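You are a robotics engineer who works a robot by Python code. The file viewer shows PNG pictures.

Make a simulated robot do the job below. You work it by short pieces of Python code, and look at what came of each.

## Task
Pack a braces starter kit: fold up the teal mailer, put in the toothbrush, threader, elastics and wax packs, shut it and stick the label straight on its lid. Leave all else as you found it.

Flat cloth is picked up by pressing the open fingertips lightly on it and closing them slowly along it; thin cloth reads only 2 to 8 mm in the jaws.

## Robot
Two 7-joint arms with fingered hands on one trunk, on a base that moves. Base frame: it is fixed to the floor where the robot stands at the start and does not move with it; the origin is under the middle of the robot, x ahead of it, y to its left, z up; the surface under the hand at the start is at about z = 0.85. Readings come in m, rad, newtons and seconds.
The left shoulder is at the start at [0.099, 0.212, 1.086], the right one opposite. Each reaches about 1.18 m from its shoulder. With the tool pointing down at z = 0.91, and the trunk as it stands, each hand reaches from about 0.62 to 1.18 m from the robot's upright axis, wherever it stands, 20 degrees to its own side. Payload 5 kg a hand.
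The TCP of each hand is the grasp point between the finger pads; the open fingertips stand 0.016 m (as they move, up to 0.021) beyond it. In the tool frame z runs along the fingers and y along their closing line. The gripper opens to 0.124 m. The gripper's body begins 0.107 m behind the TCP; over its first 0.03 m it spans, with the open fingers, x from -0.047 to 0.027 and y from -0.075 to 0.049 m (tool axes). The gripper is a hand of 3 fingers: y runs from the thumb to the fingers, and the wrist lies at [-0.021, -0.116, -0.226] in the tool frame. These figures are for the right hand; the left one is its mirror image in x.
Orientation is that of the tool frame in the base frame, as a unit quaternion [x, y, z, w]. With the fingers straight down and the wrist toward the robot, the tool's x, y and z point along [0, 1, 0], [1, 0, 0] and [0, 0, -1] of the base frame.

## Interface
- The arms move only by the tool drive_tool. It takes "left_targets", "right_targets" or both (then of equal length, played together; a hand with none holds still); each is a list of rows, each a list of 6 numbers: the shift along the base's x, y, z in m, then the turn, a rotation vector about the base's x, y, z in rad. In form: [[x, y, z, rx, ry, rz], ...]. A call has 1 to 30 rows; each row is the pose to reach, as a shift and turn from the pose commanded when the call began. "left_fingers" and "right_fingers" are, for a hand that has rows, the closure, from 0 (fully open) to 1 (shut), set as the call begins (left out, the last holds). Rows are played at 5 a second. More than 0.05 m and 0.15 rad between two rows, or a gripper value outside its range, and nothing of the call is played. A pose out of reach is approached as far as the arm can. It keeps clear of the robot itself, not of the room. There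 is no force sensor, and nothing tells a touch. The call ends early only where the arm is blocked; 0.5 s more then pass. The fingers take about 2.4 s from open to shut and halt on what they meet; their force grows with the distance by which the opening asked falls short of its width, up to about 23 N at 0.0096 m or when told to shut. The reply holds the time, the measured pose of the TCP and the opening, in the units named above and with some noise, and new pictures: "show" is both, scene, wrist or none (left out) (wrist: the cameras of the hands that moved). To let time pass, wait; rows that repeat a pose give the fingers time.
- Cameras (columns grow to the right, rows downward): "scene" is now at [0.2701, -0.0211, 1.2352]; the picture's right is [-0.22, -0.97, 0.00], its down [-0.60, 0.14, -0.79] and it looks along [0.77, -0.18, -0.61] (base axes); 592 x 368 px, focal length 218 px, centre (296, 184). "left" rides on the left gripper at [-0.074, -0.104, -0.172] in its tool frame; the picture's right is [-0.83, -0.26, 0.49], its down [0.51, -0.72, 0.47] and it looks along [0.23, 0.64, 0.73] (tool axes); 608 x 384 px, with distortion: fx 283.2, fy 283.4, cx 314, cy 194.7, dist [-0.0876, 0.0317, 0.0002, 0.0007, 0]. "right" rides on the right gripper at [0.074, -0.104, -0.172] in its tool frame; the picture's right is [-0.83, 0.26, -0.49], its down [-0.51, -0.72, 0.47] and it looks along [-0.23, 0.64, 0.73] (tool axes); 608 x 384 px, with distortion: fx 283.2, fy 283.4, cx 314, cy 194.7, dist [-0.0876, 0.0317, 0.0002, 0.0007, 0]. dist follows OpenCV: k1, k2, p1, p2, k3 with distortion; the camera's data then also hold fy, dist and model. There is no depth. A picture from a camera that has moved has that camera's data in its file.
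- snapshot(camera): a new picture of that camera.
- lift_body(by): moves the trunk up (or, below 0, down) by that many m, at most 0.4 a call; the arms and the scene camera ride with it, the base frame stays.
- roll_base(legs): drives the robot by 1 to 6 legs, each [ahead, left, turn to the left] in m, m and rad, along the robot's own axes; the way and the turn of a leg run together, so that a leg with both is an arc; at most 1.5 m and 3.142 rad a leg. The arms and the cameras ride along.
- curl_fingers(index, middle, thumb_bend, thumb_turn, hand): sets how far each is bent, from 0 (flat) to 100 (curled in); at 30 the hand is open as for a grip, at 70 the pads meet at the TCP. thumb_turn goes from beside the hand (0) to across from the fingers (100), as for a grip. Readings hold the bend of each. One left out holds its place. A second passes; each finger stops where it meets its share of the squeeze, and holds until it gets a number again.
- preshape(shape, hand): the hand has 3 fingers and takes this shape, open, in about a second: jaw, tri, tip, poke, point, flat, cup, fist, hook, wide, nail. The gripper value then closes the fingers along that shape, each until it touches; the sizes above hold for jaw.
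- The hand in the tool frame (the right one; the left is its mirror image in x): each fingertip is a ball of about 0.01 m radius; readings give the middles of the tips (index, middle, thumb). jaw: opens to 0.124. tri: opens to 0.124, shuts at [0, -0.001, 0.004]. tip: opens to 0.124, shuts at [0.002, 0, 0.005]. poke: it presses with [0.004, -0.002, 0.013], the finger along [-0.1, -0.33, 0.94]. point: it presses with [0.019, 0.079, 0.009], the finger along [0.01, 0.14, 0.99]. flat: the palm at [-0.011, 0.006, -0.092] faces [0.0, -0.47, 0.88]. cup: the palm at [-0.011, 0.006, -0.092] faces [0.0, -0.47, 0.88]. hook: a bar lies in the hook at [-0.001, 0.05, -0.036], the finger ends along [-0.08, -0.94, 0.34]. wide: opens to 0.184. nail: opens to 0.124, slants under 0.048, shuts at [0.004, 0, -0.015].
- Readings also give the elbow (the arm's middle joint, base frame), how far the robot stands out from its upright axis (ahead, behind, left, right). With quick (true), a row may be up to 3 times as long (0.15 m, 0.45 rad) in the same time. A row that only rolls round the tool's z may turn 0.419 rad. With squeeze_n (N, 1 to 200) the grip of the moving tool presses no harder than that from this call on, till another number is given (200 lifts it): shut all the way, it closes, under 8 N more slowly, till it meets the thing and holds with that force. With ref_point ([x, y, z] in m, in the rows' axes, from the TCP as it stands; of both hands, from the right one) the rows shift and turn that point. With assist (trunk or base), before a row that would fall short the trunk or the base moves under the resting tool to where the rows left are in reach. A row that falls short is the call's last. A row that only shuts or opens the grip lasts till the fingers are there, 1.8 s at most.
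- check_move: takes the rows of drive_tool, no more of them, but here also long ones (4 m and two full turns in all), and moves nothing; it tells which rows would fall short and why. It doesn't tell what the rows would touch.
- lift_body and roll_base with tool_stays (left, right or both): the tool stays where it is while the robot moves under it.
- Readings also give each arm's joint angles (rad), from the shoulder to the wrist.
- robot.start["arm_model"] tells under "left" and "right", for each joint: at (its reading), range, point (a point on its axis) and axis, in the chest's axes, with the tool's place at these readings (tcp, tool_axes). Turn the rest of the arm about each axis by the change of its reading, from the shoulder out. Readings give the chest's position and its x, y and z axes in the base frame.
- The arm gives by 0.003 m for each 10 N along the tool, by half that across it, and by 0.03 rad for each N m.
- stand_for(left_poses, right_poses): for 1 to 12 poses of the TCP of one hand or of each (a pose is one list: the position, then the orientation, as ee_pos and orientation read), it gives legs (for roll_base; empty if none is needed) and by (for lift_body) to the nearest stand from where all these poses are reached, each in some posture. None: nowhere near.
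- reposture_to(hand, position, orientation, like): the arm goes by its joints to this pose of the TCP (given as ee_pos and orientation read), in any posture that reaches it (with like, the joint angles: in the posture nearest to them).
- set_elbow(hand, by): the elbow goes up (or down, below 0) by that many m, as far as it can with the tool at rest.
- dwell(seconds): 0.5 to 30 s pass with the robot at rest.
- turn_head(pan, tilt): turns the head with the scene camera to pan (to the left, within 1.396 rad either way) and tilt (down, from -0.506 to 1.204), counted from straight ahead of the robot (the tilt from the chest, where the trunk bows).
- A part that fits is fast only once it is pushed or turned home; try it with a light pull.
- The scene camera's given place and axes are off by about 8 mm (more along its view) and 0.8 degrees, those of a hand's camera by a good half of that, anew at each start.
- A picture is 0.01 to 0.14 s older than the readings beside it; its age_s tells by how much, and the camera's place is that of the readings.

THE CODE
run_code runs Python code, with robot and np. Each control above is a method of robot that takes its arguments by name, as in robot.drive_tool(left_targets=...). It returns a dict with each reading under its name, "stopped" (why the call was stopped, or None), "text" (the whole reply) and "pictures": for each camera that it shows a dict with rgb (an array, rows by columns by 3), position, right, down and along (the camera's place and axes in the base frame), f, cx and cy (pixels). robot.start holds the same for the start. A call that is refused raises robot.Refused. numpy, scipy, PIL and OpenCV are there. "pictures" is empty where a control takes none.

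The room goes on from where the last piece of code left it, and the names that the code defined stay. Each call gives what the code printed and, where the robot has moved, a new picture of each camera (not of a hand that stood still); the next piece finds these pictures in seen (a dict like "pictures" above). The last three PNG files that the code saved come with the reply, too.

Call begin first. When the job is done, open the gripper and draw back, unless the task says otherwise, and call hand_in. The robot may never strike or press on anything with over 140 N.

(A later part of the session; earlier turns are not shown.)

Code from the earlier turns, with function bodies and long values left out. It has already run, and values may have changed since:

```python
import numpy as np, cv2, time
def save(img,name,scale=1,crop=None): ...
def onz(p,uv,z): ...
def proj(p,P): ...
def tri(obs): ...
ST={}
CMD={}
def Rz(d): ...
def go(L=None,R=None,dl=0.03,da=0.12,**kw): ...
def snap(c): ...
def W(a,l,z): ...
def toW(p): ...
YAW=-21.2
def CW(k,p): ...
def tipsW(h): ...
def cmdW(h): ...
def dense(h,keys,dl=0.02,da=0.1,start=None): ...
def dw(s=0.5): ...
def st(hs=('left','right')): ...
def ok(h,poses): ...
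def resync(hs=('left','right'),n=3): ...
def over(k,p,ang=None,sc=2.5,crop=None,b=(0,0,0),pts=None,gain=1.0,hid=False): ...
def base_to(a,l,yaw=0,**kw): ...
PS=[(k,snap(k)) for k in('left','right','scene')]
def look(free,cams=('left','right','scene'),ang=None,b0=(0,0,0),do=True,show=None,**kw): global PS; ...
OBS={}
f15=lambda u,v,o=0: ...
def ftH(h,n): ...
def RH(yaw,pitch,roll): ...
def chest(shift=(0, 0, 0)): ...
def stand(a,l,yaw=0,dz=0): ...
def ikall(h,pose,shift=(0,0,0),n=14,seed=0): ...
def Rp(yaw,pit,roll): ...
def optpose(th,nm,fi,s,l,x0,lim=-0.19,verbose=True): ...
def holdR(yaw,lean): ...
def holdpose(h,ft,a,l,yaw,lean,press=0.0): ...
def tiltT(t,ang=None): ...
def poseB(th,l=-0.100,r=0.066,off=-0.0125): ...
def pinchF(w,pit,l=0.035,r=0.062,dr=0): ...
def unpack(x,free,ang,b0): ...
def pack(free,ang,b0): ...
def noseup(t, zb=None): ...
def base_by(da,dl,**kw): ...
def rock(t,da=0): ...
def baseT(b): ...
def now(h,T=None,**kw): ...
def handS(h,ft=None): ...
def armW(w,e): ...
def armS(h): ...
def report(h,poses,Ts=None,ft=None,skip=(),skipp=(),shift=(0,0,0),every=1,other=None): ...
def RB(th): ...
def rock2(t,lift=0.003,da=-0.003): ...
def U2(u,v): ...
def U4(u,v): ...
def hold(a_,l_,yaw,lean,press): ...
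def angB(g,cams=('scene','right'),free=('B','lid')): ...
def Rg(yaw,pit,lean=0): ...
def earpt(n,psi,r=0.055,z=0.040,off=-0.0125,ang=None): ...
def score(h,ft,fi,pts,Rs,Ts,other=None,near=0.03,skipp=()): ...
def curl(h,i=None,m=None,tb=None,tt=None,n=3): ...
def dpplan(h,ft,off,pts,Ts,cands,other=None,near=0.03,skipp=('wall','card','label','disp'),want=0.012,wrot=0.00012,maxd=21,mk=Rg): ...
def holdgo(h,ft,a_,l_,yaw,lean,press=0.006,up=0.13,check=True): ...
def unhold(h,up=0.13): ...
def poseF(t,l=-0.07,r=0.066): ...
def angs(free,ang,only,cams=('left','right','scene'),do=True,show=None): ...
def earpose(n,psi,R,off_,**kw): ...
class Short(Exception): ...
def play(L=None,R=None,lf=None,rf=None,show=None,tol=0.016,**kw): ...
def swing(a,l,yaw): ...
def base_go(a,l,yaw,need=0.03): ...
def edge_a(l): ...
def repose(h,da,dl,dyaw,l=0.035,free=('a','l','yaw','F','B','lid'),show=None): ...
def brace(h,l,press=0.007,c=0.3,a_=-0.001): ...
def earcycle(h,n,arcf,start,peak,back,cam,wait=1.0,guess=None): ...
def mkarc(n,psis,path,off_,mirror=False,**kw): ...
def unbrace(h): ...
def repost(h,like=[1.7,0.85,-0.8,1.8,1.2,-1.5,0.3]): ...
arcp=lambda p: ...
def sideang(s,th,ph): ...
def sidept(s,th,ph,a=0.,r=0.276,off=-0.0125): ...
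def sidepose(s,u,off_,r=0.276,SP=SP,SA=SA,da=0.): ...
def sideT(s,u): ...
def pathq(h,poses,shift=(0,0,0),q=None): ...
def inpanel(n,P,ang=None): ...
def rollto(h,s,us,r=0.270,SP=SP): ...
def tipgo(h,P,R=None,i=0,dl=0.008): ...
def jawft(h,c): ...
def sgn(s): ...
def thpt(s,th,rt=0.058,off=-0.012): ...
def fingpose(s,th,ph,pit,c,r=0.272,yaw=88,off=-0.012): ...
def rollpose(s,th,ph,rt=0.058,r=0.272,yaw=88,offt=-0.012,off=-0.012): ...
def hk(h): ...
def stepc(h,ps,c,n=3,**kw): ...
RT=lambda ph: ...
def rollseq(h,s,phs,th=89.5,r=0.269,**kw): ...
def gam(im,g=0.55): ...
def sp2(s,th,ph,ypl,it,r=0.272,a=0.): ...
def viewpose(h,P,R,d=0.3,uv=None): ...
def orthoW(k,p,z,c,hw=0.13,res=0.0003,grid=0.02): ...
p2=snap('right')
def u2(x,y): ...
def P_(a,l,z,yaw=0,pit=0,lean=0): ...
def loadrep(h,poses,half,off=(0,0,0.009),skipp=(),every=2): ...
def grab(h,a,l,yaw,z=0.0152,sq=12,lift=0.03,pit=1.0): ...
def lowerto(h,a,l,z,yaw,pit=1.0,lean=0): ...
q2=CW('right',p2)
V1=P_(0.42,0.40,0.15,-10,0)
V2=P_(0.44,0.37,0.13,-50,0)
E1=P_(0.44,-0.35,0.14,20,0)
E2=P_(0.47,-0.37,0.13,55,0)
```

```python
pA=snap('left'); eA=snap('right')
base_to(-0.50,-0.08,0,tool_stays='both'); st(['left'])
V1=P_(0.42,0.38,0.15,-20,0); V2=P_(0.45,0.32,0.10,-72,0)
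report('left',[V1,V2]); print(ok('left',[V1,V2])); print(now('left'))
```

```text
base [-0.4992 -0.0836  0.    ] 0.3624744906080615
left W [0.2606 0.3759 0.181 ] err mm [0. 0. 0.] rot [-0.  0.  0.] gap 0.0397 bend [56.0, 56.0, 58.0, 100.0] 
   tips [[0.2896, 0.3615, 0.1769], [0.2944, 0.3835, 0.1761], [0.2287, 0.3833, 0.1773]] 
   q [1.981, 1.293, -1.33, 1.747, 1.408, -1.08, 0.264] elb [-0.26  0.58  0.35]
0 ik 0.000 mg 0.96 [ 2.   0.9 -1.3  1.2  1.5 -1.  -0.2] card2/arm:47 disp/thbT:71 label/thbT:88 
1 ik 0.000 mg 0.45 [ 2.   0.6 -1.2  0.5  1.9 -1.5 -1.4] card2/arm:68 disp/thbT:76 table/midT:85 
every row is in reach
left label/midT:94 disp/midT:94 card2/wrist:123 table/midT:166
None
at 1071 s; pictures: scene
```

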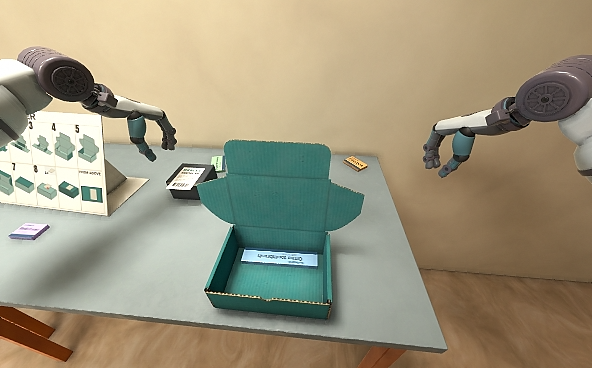

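```python
V1=P_(0.41,0.375,0.15,-15,0); E1=P_(0.46,-0.36,0.13,25,0)
go(L=V1,R=E1,dl=0.025); dw(0.5); st(); now('left')
pB=snap('left'); eB=snap('right')
save(pB['rgb'],'a.png',4,crop=(300,130,560,340)); save(eB['rgb'],'b.png',4,crop=(120,100,380,310))
save(np.hstack([pA['rgb'][130:220,290:400],eA['rgb'][85:175,235:345]]),'c.png',5)
```

```text
left W [0.41   0.3759 0.1487] err mm [-0.   0.9 -1.3] rot [ 0.1 -0.2  0.1] gap 0.0397 bend [56.0, 56.0, 58.0, 100.0] 
   tips [[0.4383, 0.36, 0.1446], [0.4442, 0.3818, 0.144], [0.3785, 0.3849, 0.145]] 
   q [1.965, 0.984, -1.319, 1.276, 1.452, -1.044, 0.01] elb [-0.13  0.51  0.33]
right W [ 0.4586 -0.3609  0.1279] err mm [-1.4 -0.9 -2.1] rot [ 0.1 -0.1 -0.1] gap 0.0169 bend [64.0, 64.0, 64.0, 100.0] 
   tips [[0.4719, -0.3464, 0.1226], [0.4824, -0.3671, 0.1224], [0.441, -0.3694, 0.1243]] 
   q [1.714, 0.654, -0.855, 1.23, 1.136, -1.248, -0.04] elb [-0.04 -0.56  0.23]
left card2/arm:56 disp/thbT:66 label/thbT:80 wall/mid:112
at 1073 s; pictures: scene, right, left, a.png, b.png, c.png
```

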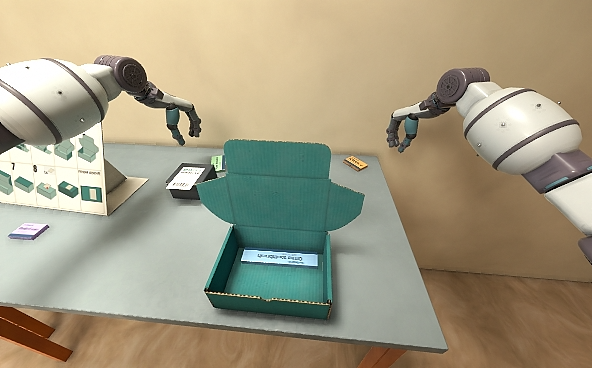

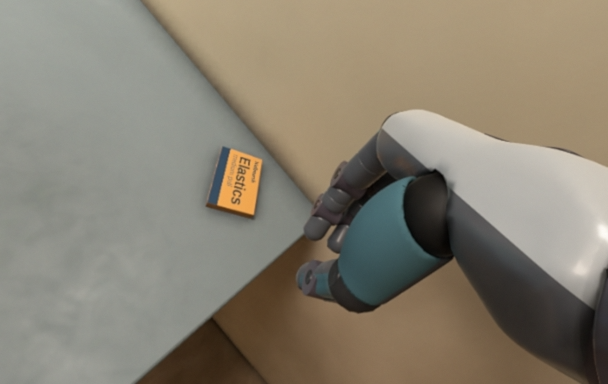

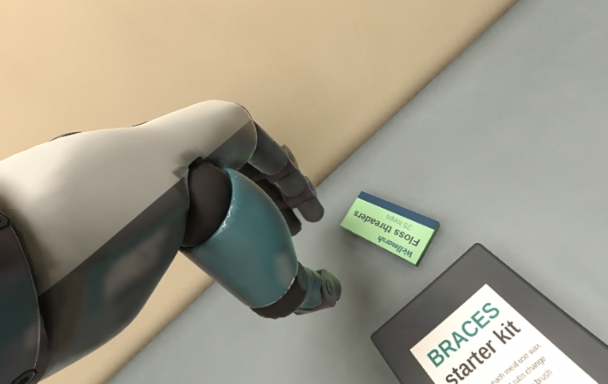

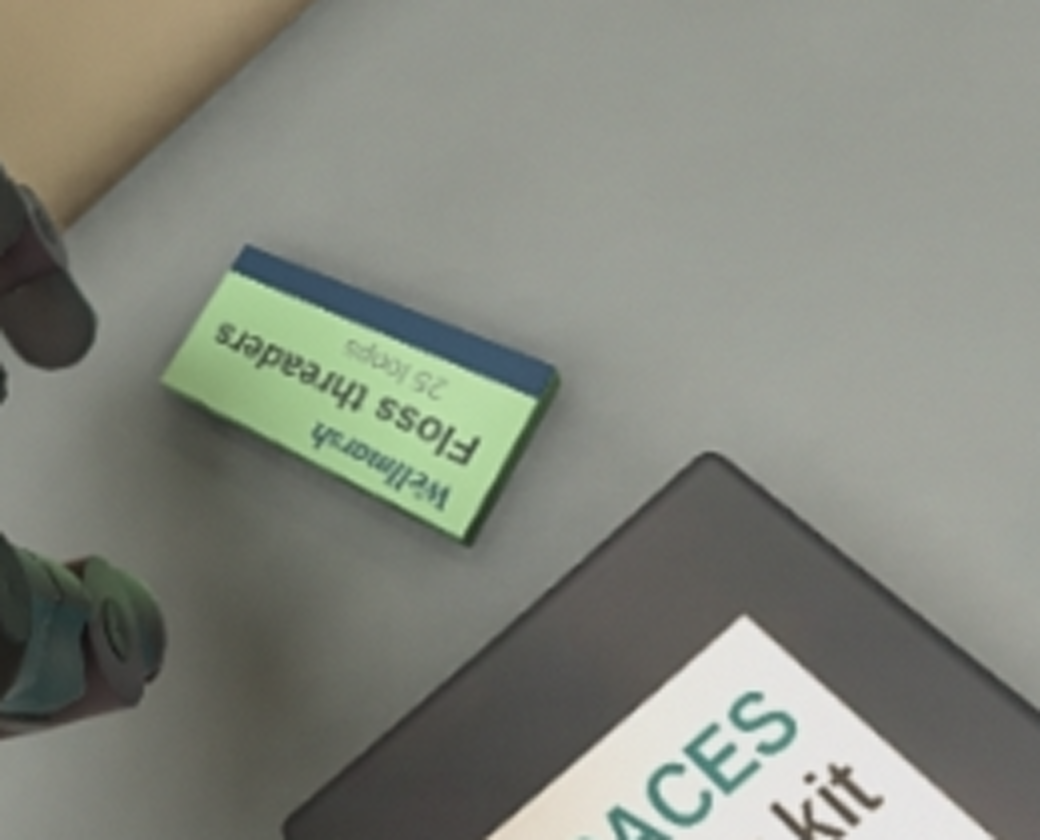

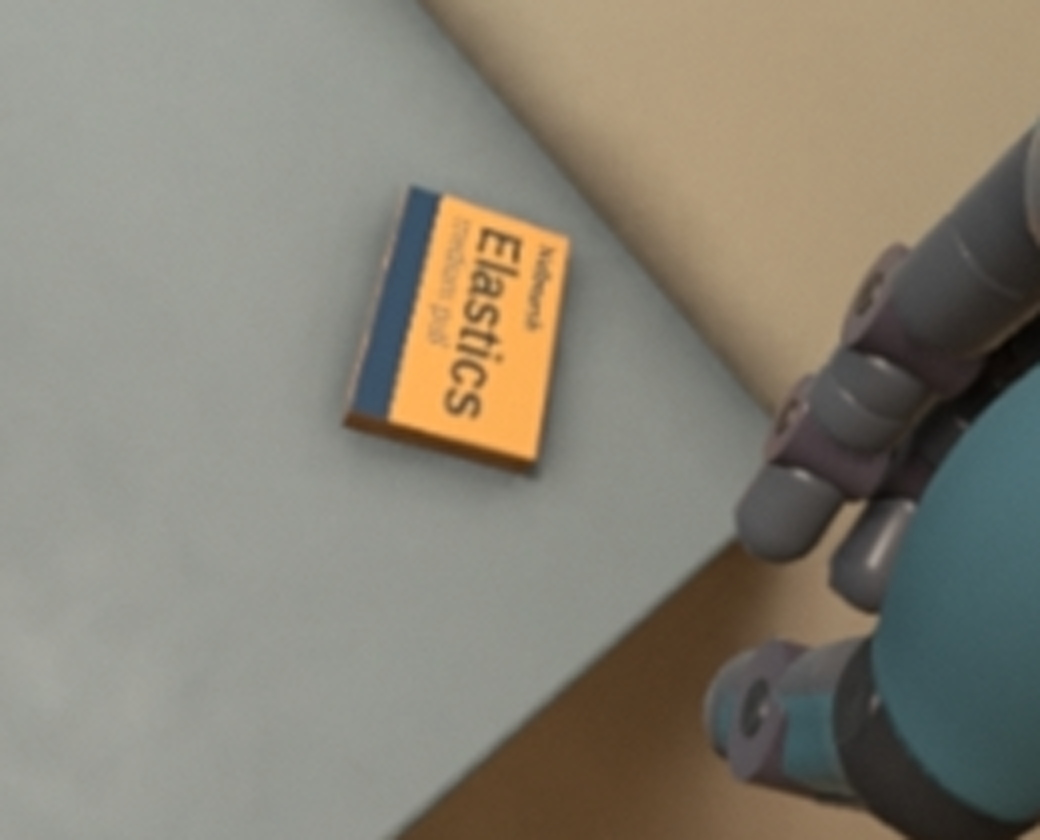

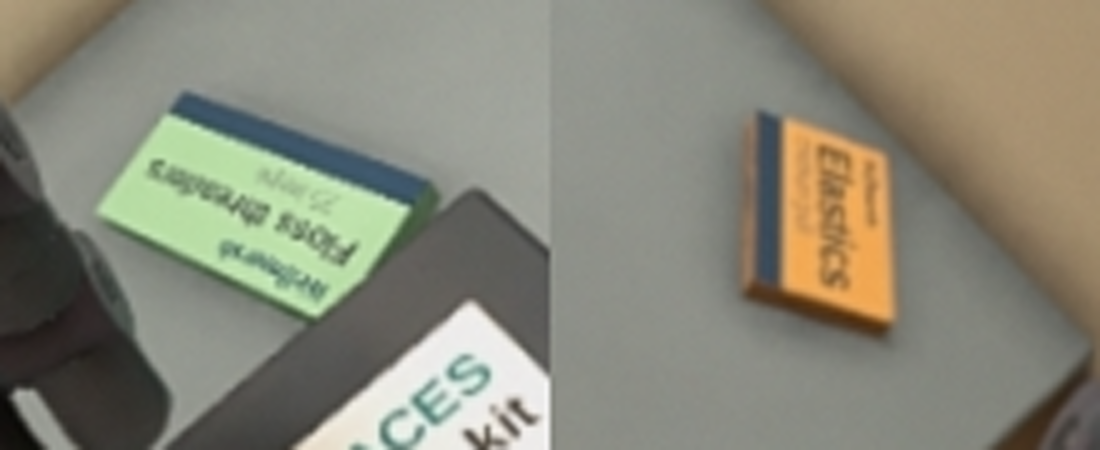

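```python
def uv(x,y,sc,x0=0,y0=0): return ((x+.5)/sc-.5+x0,(y+.5)/sc-.5+y0)
def rect(C):
    C=np.array(C); e1=(C[1]-C[0]+C[2]-C[3])/2; e2=(C[3]-C[0]+C[2]-C[1])/2
    print('centre',C.mean(0).round(4),'e1 %.4f @%.1f'%(np.linalg.norm(e1[:2]),np.degrees(np.arctan2(e1[1],e1[0]))),'e2 %.4f @%.1f'%(np.linalg.norm(e2[:2]),np.degrees(np.arctan2(e2[1],e2[0]))))
qa,qb=CW('left',pA),CW('left',pB)
A=[uv(*u,5,290,130) for u in((183,91),(430,182),(319,317),(96,213))]; B=[uv(*u,4,300,130) for u in((247,244),(555,368),(463,541),(160,381))]
for a_,b_ in zip(A,B): print(tri([(qa,a_),(qb,b_)]))
for z in(0.008,0.012): rect([onz(qb,u,z) for u in B])
# thickness from the side face
top=onz(qb,B[2],0.009); 
for z in(0.0,-0.004,0.004): print(z,(np.array(proj(qb,[top[0],top[1],z])[0])-[300,130]+.5)*4)
qa,qb=CW('right',eA),CW('right',eB)
A=[uv(u[0]-550,u[1],5,235,85) for u in((759,110),(891,153),(895,324),(756,280))]; B=[uv(*u,4,120,100) for u in((411,185),(571,237),(535,461),(351,412))]
for a_,b_ in zip(A,B): print(tri([(qa,a_),(qb,b_)]))
for z in(0.008,0.012): rect([onz(qb,u,z) for u in B])
top=onz(qb,B[3],0.011); 
for z in(0.0,-0.004,0.004): print(z,(np.array(proj(qb,[top[0],top[1],z])[0])-[120,100]+.5)*4)
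```

```text
(array([0.5202, 0.309 , 0.0072]), [0.0003, 0.0003])
(array([0.4155, 0.2723, 0.0068]), [0.0, 0.0])
(array([0.3903, 0.3252, 0.0236]), [0.0002, 0.0002])
(array([0.5036, 0.3614, 0.0054]), [0.0004, 0.0004])
centre [0.458  0.3169 0.008 ] e1 0.1116 @-160.8 e2 0.0557 @109.5
centre [0.4559 0.3171 0.012 ] e1 0.1102 @-160.8 e2 0.0550 @109.5
0.0 [470.6113 550.2493]
-0.004 [473.6709 554.0143]
0.004 [467.4904 546.4092]
(array([ 0.5314, -0.1958,  0.0111]), [0.0007, 0.0007])
(array([ 0.564 , -0.2378,  0.0163]), [0.0005, 0.0005])
(array([ 0.5026, -0.2924,  0.0116]), [0.0007, 0.0007])
(array([ 0.4668, -0.2519,  0.012 ]), [0.0009, 0.0009])
centre [ 0.5193 -0.2436  0.008 ] e1 0.0548 @-47.9 e2 0.0865 @-139.0
centre [ 0.5168 -0.2449  0.012 ] e1 0.0541 @-47.9 e2 0.0854 @-139.0
0.0 [343.6594 429.7395]
-0.004 [340.9123 435.789 ]
0.004 [346.461  423.5748]
at 1073 s; pictures: none, as the robot has not moved
```

```python
OBS['thr']=(W(0.4575,0.317,0.0037),YAW+19.4,np.array([0.0555,0.0277,0.0037]))
OBS['el']=(W(0.517,-0.2447,0.0055),YAW+41.5,np.array([0.0427,0.027,0.0055]))
qb=CW('right',eB); print('wall foot',[onz(qb,uv(*u,4,120,100),0).round(3) for u in((420,0),(600,215),(760,400))])
TL=[P_(0.45,0.33,0.11,-50),P_(0.4575,0.317,0.05,-70.6),P_(0.4575,0.317,0.015,-70.6)]
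report('left',TL,ft=jawft('left',0.35)); print(ok('left',TL))
ER=[P_(0.48,-0.29,0.11,-20),P_(0.517,-0.2447,0.05,-48.5),P_(0.517,-0.2447,0.015,-48.5)]
report('right',ER,ft=jawft('right',0.38)); print(ok('right',ER))
```

```text
wall foot [array([ 0.594, -0.123,  0.   ]), array([ 0.594, -0.23 ,  0.   ]), array([ 0.596, -0.318,  0.   ])]
0 ik 0.000 mg 0.79 [ 1.9  0.7 -1.2  0.8  1.8 -1.2 -0.9] card2/arm:49 disp/thbT:59 wall/mid:77 
1 ik 0.000 mg 0.36 [ 1.9  0.5 -1.2  0.4  1.9 -1.4 -1.4] thr/midT:33 table/midT:34 disp/thb:71 
2 ik 0.000 mg 0.28 [ 1.9  0.5 -1.2  0.3  1.9 -1.4 -1.5] table/midT:-1 thr/midT:12 disp/thb:65 
every row is in reach
0 ik 0.000 mg 0.53 [ 1.7  0.5 -1.   1.3  0.6 -1.5  0.9] wall/idx:49 el/idxT:86 table/midT:94 
1 ik 0.000 mg 0.41 [ 1.8  0.2 -1.   0.9  0.4 -1.6  1.3] wall/idx:24 el/midT:29 table/midT:34 
2 ik 0.000 mg 0.45 [ 1.7  0.2 -1.   0.9  0.4 -1.6  1.4] table/midT:-1 el/idxT:11 wall/idx:24 
every row is in reach
at 1073 s; pictures: scene
```

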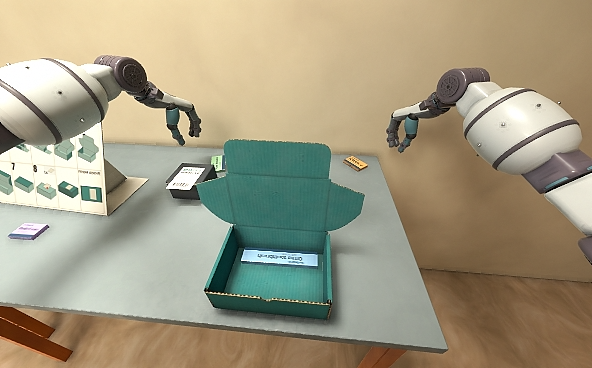

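```python
base_to(-0.46,-0.07,0,tool_stays='both')
go(L=TL[0],lf=0.35,dl=0.02,da=0.08); now('left')
go(L=TL[1],dl=0.015,da=0.08); dw(0.5); st(['left']); now('left')
def boxpts(n,top=True):
    c,yaw,hs=OBS[n]; return [toW(c+Rz(yaw).apply([x*hs[0],y*hs[1],hs[2] if top else -hs[2]])) for x,y in((1,1),(1,-1),(-1,-1),(-1,1))]
save(over('left',snap('left'),sc=3,crop=(200,100,560,384),pts=boxpts('thr')+list(tipsW('left'))),'a.png')
```

```text
base [-0.4598 -0.0718  0.    ] 0.419770270121143
left card2/arm:29 disp/thbT:60 wall/mid:77 label/thbT:87
left W [0.4569 0.3163 0.0505] err mm [-0.6 -0.7  0.5] rot [ 0.  -0.  -0.1] gap 0.0837 bend [44.0, 44.0, 43.0, 99.0] 
   tips [[0.4656, 0.2665, 0.0453], [0.4873, 0.2746, 0.0462], [0.4399, 0.3645, 0.0474]] 
   q [1.857, 0.698, -1.215, 0.803, 1.906, -1.353, -1.234] elb [-0.    0.43  0.28]
left thr/idxT:34 table/idxT:35 card2/arm:41 disp/thb:70
at 1082 s; pictures: scene, left, a.png
```

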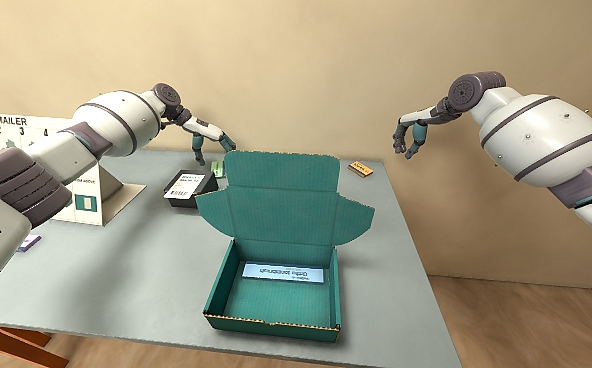

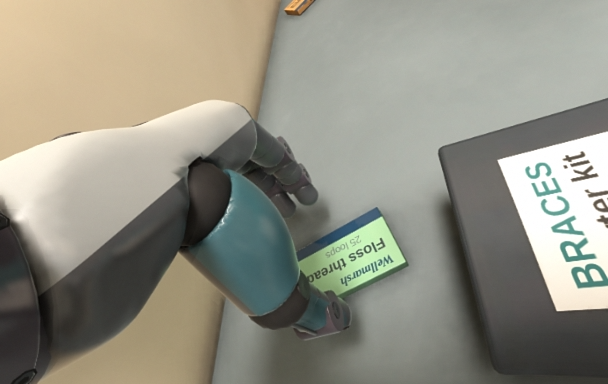

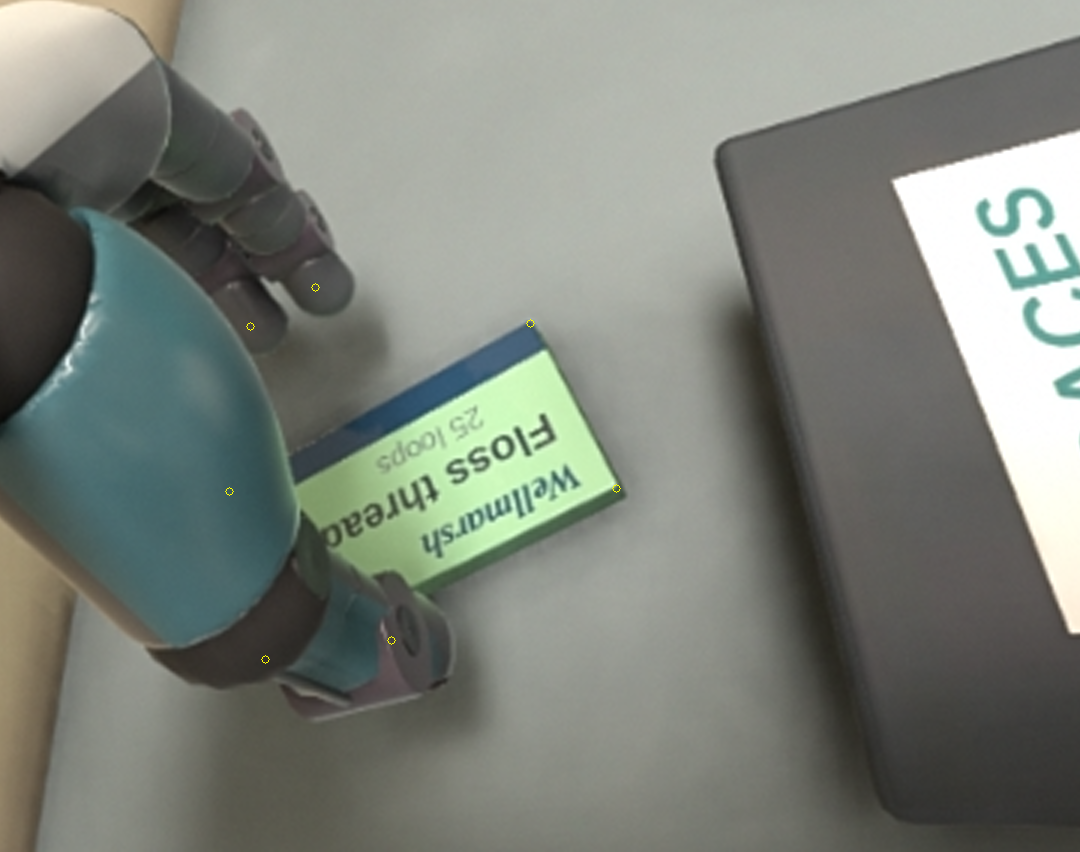

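```python
grab('left',0.4565,0.3166,-70.6,z=0.0142,sq=10,lift=0.025)
now('left')
save(over('left',snap('left'),sc=3,crop=(200,100,560,384),pts=[np.array(x)+[0,0,0.024] for x in boxpts('thr')]+list(tipsW('left'))),'a.png')
```

```text
down [[0.4652, 0.267, 0.0126], [0.4869, 0.2752, 0.0135], [0.4395, 0.3651, 0.0129]]
shut 0.0445 [[0.4557, 0.2917, 0.0113], [0.4781, 0.2994, 0.0118], [0.4412, 0.3596, 0.0119]]
up 0.0445 [[0.4565, 0.29, 0.0355], [0.4789, 0.2978, 0.036], [0.4419, 0.3579, 0.0358]]
left thr/idxT:18 table/idxT:25 card2/arm:39 disp/thb:67
at 1088 s; pictures: scene, left, a.png
```

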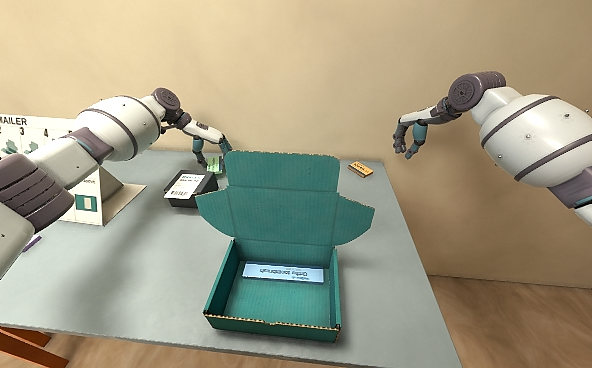

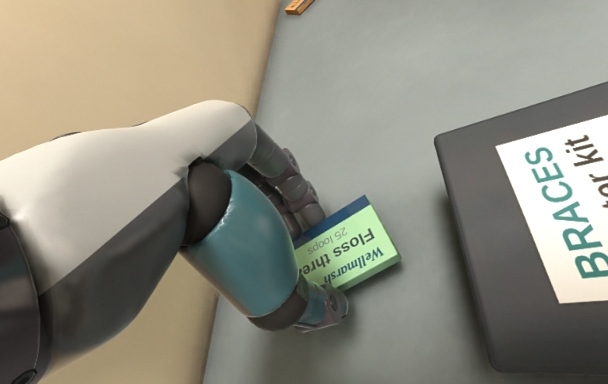

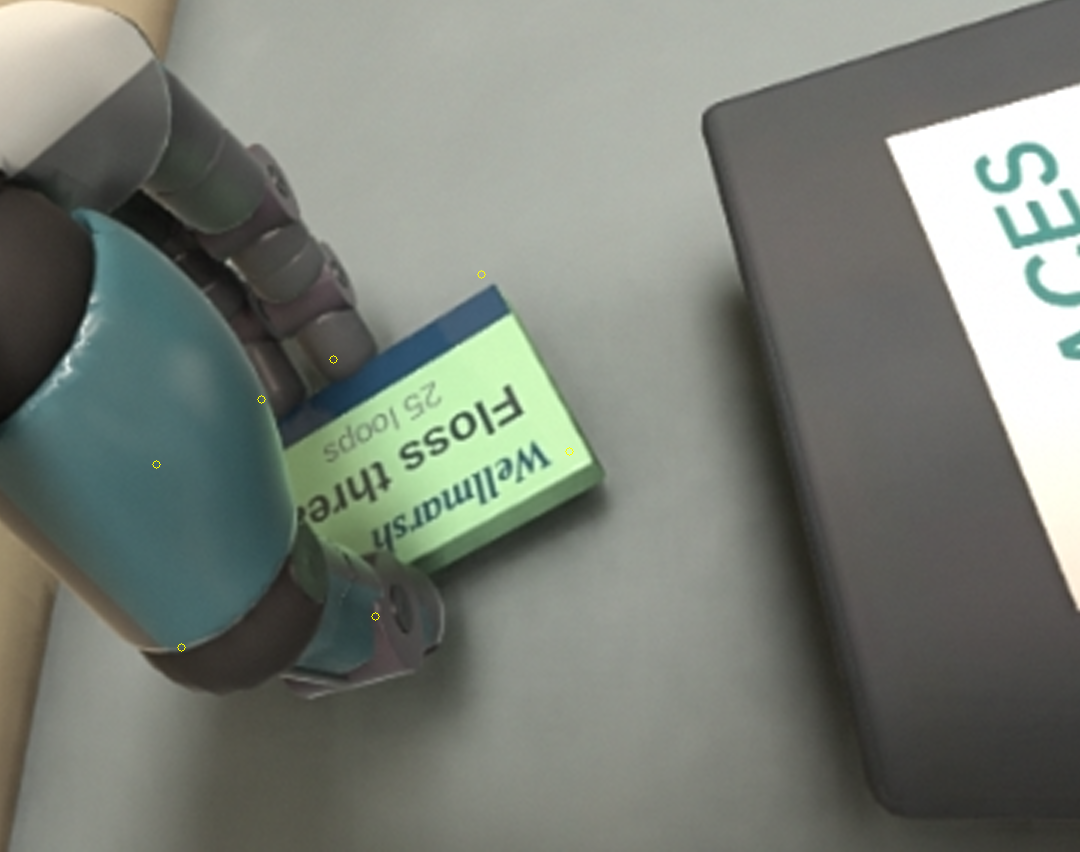

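```python
go(L=P_(0.4565,0.31,0.13,-65,1),dl=0.012); now('left')
go(L=P_(0.38,0.30,0.16,-20,1),dl=0.015,da=0.07); now('left'); print(ST['left_finger_gap'])
go(R=ER[0],rf=0.38,dl=0.02,da=0.09); go(R=ER[1],dl=0.015,da=0.08); dw(0.5); st(['right']); now('right')
save(over('right',snap('right'),sc=3,crop=(60,100,420,384),pts=boxpts('el')+list(tipsW('right'))),'a.png')
```

```text
left card2/arm:50 disp/thbT:86 wall/mid:91 thr/idxT:109
left label/thbT:75 disp/thbT:75 card2/arm:90 thr/midT:140
0.0439
right W [ 0.5183 -0.2447  0.0501] err mm [1.3 0.  0.1] rot [-0.1  0.1 -0.1] gap 0.0775 bend [45.0, 45.0, 45.0, 100.0] 
   tips [[0.557, -0.2751, 0.0455], [0.5384, -0.2905, 0.0455], [0.4864, -0.208, 0.0468]] 
   q [1.709, 0.335, -1.002, 1.126, 0.401, -1.688, 1.374] elb [ 0.06 -0.41  0.2 ]
right wall/idx:23 el/midT:30 table/idxT:35 dR/arm:114
at 1099 s; pictures: scene, right, left, a.png
```

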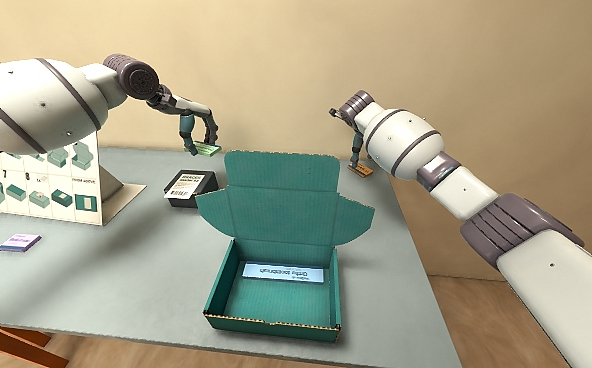

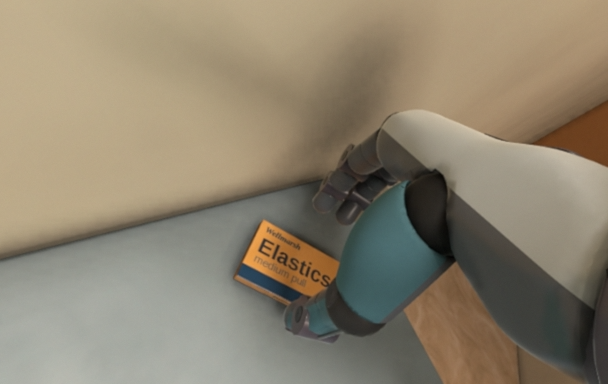

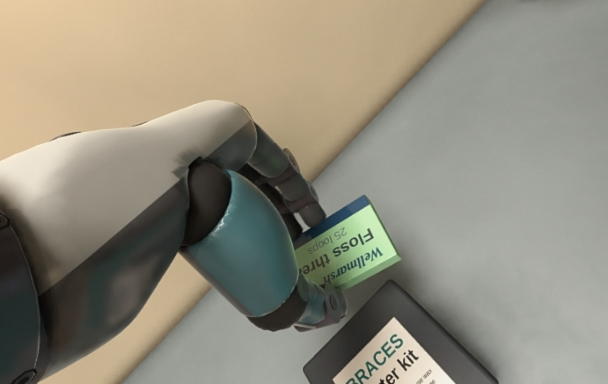

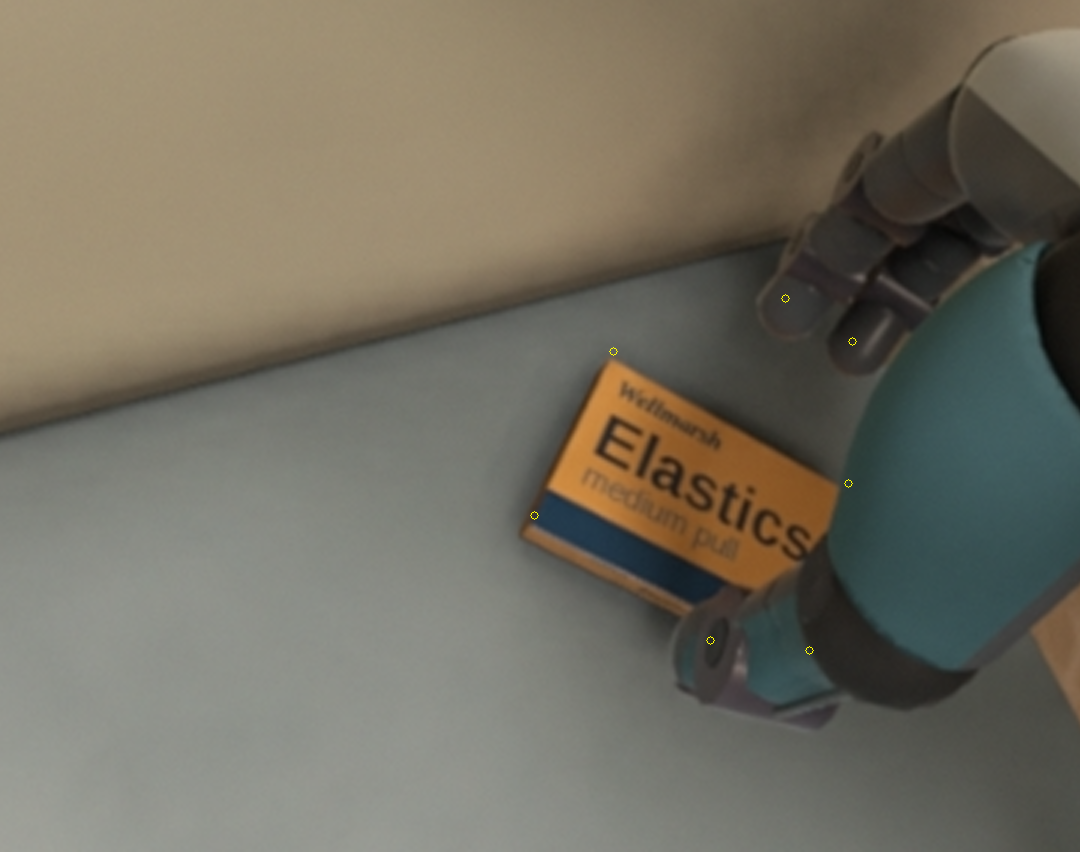

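```python
grab('right',0.5145,-0.2428,-48.5,z=0.0143,sq=10,lift=0.025)
go(R=P_(0.48,-0.27,0.10,-40,1),dl=0.012); go(R=P_(0.40,-0.36,0.16,0,1),dl=0.015,da=0.08); print(ST['right_finger_gap'])
```

```text
down [[0.5528, -0.2737, 0.0113], [0.5343, -0.2892, 0.0113], [0.4817, -0.2069, 0.0106]]
shut 0.0463 [[0.5397, -0.26, 0.0118], [0.5205, -0.2752, 0.0106], [0.4858, -0.2119, 0.0119]]
up 0.0463 [[0.5402, -0.2609, 0.0371], [0.521, -0.276, 0.0359], [0.4863, -0.2127, 0.037]]
0.0463
at 1109 s; pictures: scene, right
```

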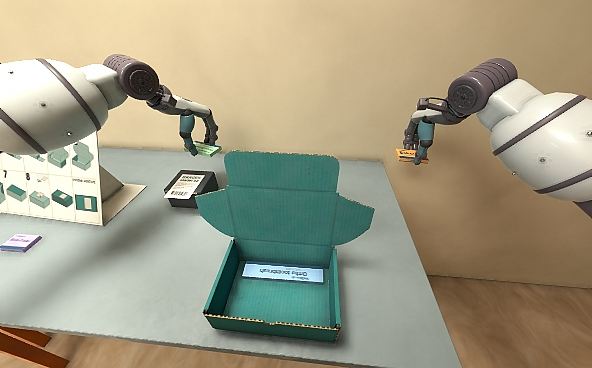

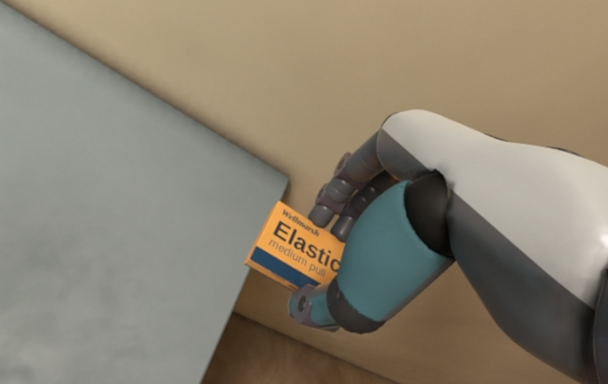

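```python
del OBS['thr'],OBS['el']
go(L=P_(0.38,0.315,0.16,-10,1),dl=0.015)
base_by(-0.39,0.0); st(); print(ST['left_finger_gap'],ST['right_finger_gap'])
look(['a','l','yaw','F','B','lid'])
PL=[P_(-0.035,0.2,0.16,-5,1),P_(-0.02,0.05,0.15,0,1),P_(-0.005,0.0,0.11,0,1),P_(-0.003,0,0.026,0,1)]
ftL=np.array(ST['left_fingertips']); print(ftL)
report('left',PL,ft=ftL); print(ok('left',PL))
```

```text
base [-0.8469 -0.0724  0.    ] 0.018699813529568843
left W [-0.0088  0.3157  0.161 ] err mm [-388.8    0.7    1. ] rot [-0.1  0.   0.2] gap 0.044 bend [60.0, 60.0, 53.0, 100.0] 
   tips [[0.014, 0.303, 0.1559], [0.019, 0.3258, 0.1569], [-0.0522, 0.3229, 0.1562]] 
   q [1.981, 1.08, -1.361, 1.63, 1.276, -1.07, 0.415] elb [-0.52  0.55  0.34]
right W [ 0.0134 -0.3593  0.1601] err mm [-386.6    0.7    0.1] rot [-0.1  0.   0.1] gap 0.0461 bend [57.0, 57.0, 54.0, 100.0] 
   tips [[0.0432, -0.3512, 0.1565], [0.0426, -0.3743, 0.1555], [-0.0265, -0.3593, 0.1553]] 
   q [1.625, 0.827, -0.836, 1.676, 0.876, -1.435, 0.625] elb [-0.44 -0.61  0.22]
0.044 0.0461
edgefit {'a': -0.2, 'l': 0.3, 'yaw': -0.4, 'F': 87.0, 'B': 83.4, 'lid': 3.1} n 677 med 0.32
O [ 0.6713 -0.2086  0.85  ] YAW -12.38 {'F': 87.0, 'B': 83.4, 'lid': 3.1, 'eFL': 90.0, 'eBL': 90.0, 'SL': 90.0, 'spL': 90.0, 'IL': 90.0, 'eFR': 90.0, 'eBR': 90.0, 'SR': 90.0, 'spR': 90.0, 'IR': 90.0, 'dR': 1.0}
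[[-0.0087  0.0245  0.0056]
 [ 0.0147  0.0256  0.0045]
 [-0.0003 -0.0441  0.004 ]]
0 ik 0.000 mg 0.71 [ 2.   1.  -1.4  1.8  1.1 -1.2  0.8] dL/mid:65 SL/idxT:86 spL/idxT:86 
1 ik 0.000 mg 0.67 [ 2.   0.7 -1.4  1.8  1.  -1.3  1.1] lid/mid:46 F/thbT:52 tuck/mid:58 
2 ik 0.000 mg 0.69 [ 2.   0.6 -1.5  1.7  0.9 -1.3  1.1] F/thbT:27 lid/mid:28 B/mid:55 
3 ik 0.000 mg 0.78 [ 1.9  0.6 -1.5  1.7  0.8 -1.2  1.2] tb/midT:2 base/idxT:7 F/thb:8 
left hand would fall short: row 1, 2, 3, 4 (row 1: joint 4 at its end (1 is at the shoulder); short by 0.103 m and 0.017 rad; the last pose is in reach with the trunk moved by 0.1 m; with assist the robot looks for a place from which the rows are in reach)
left fingertips at the last pose, as now bent (base frame): [[0.311, -0.14, 0.873], [0.316, -0.118, 0.873], [0.246, -0.118, 0.873]]
at 1113 s; pictures: scene, right, left
```

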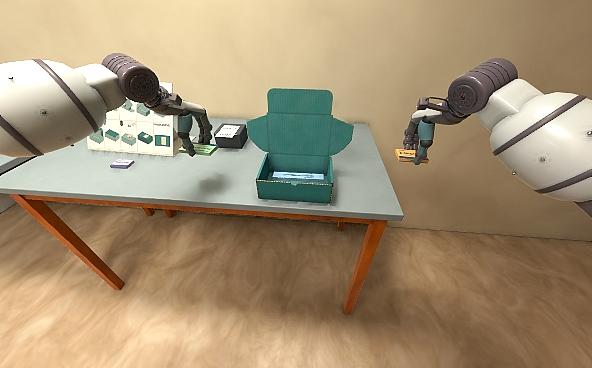

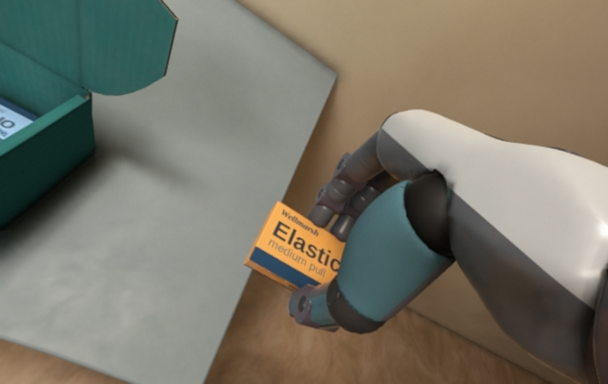

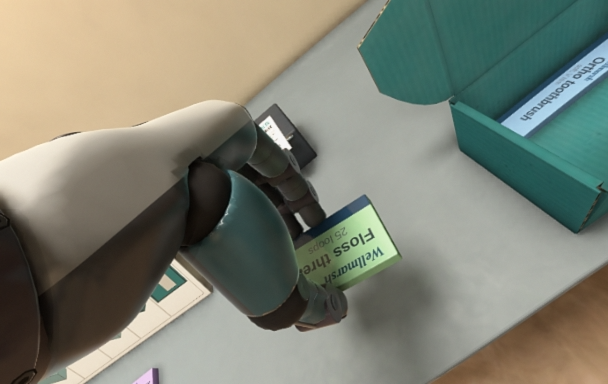

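```python
_bb=base_by
def base_by(da,dl,**kw):
    r=_bb(da,dl,**kw); resync(); return r
resync(); st()
PL=[P_(-0.035,0.2,0.16,-5,1),P_(-0.02,0.05,0.15,0,1),P_(-0.008,0.0,0.11,0,1)]
t=ok('left',PL+[P_(-0.006,0,0.02,0,1)]); print(t)
assert t.startswith('every')
play(L=dense('left',PL,dl=0.02,da=0.08))
lowerto('left',-0.007,0.0,0.0195,0); now('left')
play(L=[CMD['left']]*4,lf=0.5); dw(0.5); print(ST['left_finger_gap'],tipsW('left').round(4).tolist())
p,R=cmdW('left'); go(L=(W(p[0]+0.002,p[1],0.05),None),dl=0.008); go(L=P_(-0.01,0.02,0.13,0,3)); go(L=P_(-0.05,0.12,0.16,0,3)); dw(0.5)
```

```text
left W [-0.0105  0.3154  0.1607] err mm [-0.  0. -0.] rot [-0. -0.  0.] gap 0.044 bend [60.0, 60.0, 53.0, 100.0] 
   tips [[0.0124, 0.3028, 0.1556], [0.0172, 0.3258, 0.1566], [-0.054, 0.3223, 0.1559]] 
   q [1.981, 1.08, -1.361, 1.63, 1.276, -1.07, 0.415] elb [-0.52  0.55  0.34]
right W [ 0.0163 -0.3594  0.1598] err mm [ 0.  0. -0.] rot [ 0.  0. -0.] gap 0.0461 bend [57.0, 57.0, 54.0, 100.0] 
   tips [[0.0461, -0.3511, 0.1562], [0.0456, -0.3742, 0.1552], [-0.0235, -0.3596, 0.155]] 
   q [1.625, 0.827, -0.836, 1.676, 0.876, -1.435, 0.625] elb [-0.44 -0.62  0.22]
every row is in reach
err [ 1.8 -0.9  2.4]
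[-0.0089 -0.0002  0.0206] [[0.0167, -0.0079, 0.0166], [0.0168, 0.0145, 0.0167], [-0.0522, 0.001, 0.0165]]
left F/thb:-0 base/thbT:3 tb/mid:4 table/thbT:6
0.0727 [[0.0331, -0.0083, 0.0181], [0.0304, 0.0156, 0.0186], [-0.0539, 0.0003, 0.0174]]
at 1130 s; pictures: scene, left
```

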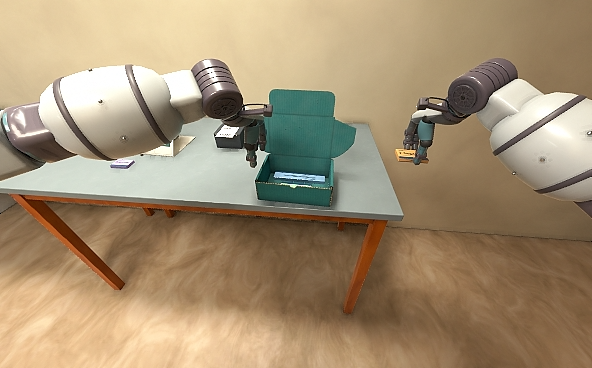

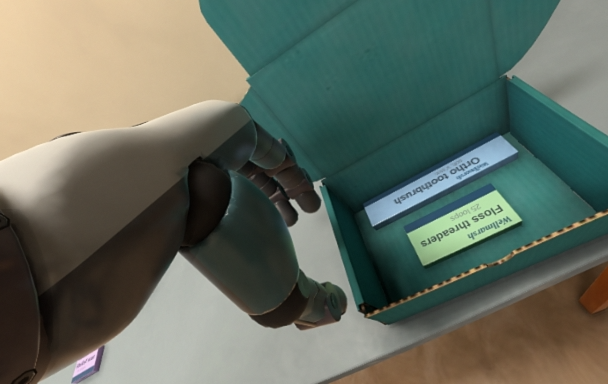

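```python
look(['a','l','yaw','F','B','lid']); p=PS['left'] if isinstance(PS,dict) else None
q=CW('left',snap('left'))
rect([onz(q,u,0.013) for u in((405,226),(491,184),(523,219),(422,266))]); print([onz(q,u,0.016).round(3) for u in((364,203),(499,134),(517,152),(373,226))])
go(L=P_(-0.06,0.32,0.18,0,0))
PR=[P_(-0.035,-0.22,0.16,0,1),P_(-0.02,-0.07,0.15,0,1),P_(-0.010,-0.04,0.11,0,1)]
report('right',PR+[P_(-0.009,-0.04,0.03,0,1)],ft=np.array(ST['right_fingertips']))
t=ok('right',PR+[P_(-0.009,-0.04,0.03,0,1)]); print(t); assert t.startswith('every')
play(R=dense('right',PR,dl=0.02,da=0.08))
lowerto('right',-0.009,-0.04,0.030,0); now('right')
play(R=[CMD['right']]*4,rf=0.5); dw(0.5); print(ST['right_finger_gap'],tipsW('right').round(4).tolist())
p,R=cmdW('right'); go(R=(W(p[0]+0.002,p[1],0.06),None),dl=0.008); go(R=P_(-0.01,-0.05,0.13,0,3)); go(R=P_(-0.05,-0.13,0.16,5,3)); dw(0.5)
```

```text
edgefit {'a': -9.0, 'l': -2.9, 'yaw': -1.7, 'F': 85.6, 'B': 84.2, 'lid': -0.1} n 806 med 0.36
O [ 0.6619 -0.2095  0.85  ] YAW -14.04 {'F': 85.6, 'B': 84.2, 'lid': -0.1, 'eFL': 90.0, 'eBL': 90.0, 'SL': 90.0, 'spL': 90.0, 'IL': 90.0, 'eFR': 90.0, 'eBR': 90.0, 'SR': 90.0, 'spR': 90.0, 'IR': 90.0, 'dR': 1.0}
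centre [-0.0095  0.0021  0.013 ] e1 0.1103 @-90.7 e2 0.0530 @178.7
[array([0.076, 0.09 , 0.016]), array([ 0.07 , -0.098,  0.016]), array([ 0.035, -0.097,  0.016]), array([0.037, 0.091, 0.016])]
0 ik 0.000 mg 0.38 [ 1.6  0.7 -0.9  1.9  0.8 -1.6  0.9] dR/idx:73 SR/idxT:104 spR/idxT:104 
1 ik 0.000 mg 0.35 [ 1.7  0.4 -1.1  1.7  0.7 -1.7  1.1] lid/mid:47 dR/mid:52 F/thbT:54 
2 ik 0.000 mg 0.40 [ 1.7  0.4 -1.1  1.7  0.6 -1.6  1.1] F/thbT:27 lid/mid:33 IR/midT:51 
3 ik 0.000 mg 0.49 [ 1.6  0.4 -1.2  1.7  0.6 -1.5  1.1] F/thb:7 base/thbT:12 tb/idxT:14 
every row is in reach
err [0.4 0.2 0. ]
[-0.0099 -0.0408  0.0316] [[0.02, -0.0328, 0.0281], [0.021, -0.0561, 0.0273], [-0.0499, -0.0408, 0.0265]]
right F/thb:6 base/thbT:13 tb/midT:15 table/thbT:16
0.0626 [[0.0313, -0.0332, 0.0271], [0.0301, -0.056, 0.0278], [-0.0517, -0.041, 0.0271]]
at 1146 s; pictures: scene, right, left
```

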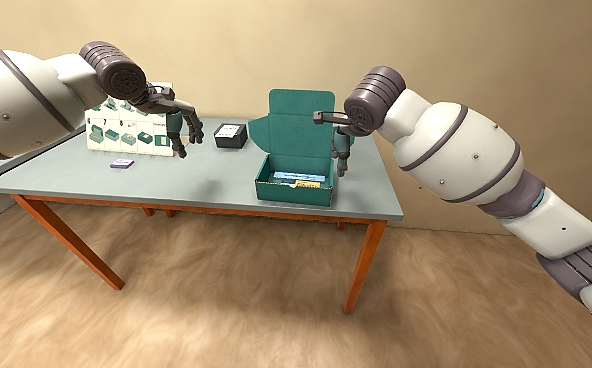

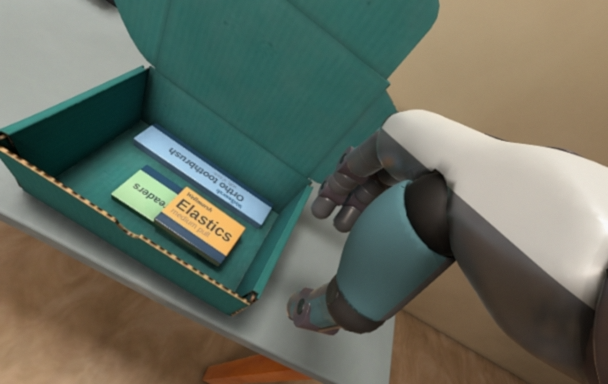

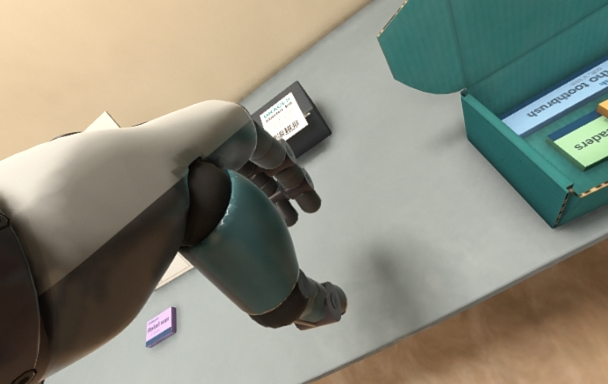

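```python
wA=snap('left')
go(R=P_(-0.07,-0.16,0.2,5,0))
base_to(-0.85,0.30,0,tool_stays='both')
print(toW(OBS['wax'][0]),toW((0.938,0.305,0.85)),toW((1.019,0.70,0.85)))
V=P_(-0.01,0.82,0.14,-10,0)
ks=[P_(-0.06,0.55,0.17,0,0),V]
report('left',ks); t=ok('left',ks); print(t); assert t.startswith('every')
play(L=dense('left',ks,dl=0.03)); dw(0.5); wB=snap('left'); st(['left'])
save(wB['rgb'],'a.png',4,crop=(300,100,560,310)); save(wA['rgb'],'b.png',8,crop=(120,285,210,365))
```

```text
base [-0.8553  0.2866  0.    ] 0.6371420884627828
[0.0527 0.7497 0.008 ] [0.1429 0.5661 0.    ] [0.1257 0.969  0.    ]
0 ik 0.000 mg 0.65 [ 2.   1.  -1.4  1.9  1.1 -1.3  0.9] table/idxT:154 card/mid:154 card2/mid:183 
1 ik 0.000 mg 1.00 [ 2.   1.2 -1.4  1.4  1.5 -1.   0.1] card/mid:84 wax/idxT:109 card2/mid:120 
every row is in reach
left W [-0.0089  0.8219  0.1375] err mm [ 1.1  1.9 -2.5] rot [-0.1  0.1  0.1] gap 0.0622 bend [50.0, 50.0, 50.0, 100.0] 
   tips [[0.0306, 0.807, 0.132], [0.0347, 0.8301, 0.1325], [-0.0509, 0.829, 0.1334]] 
   q [1.953, 1.152, -1.358, 1.386, 1.475, -1.0, 0.047] elb [-0.56  0.92  0.33]
at 1163 s; pictures: scene, right, left, a.png, b.png
```

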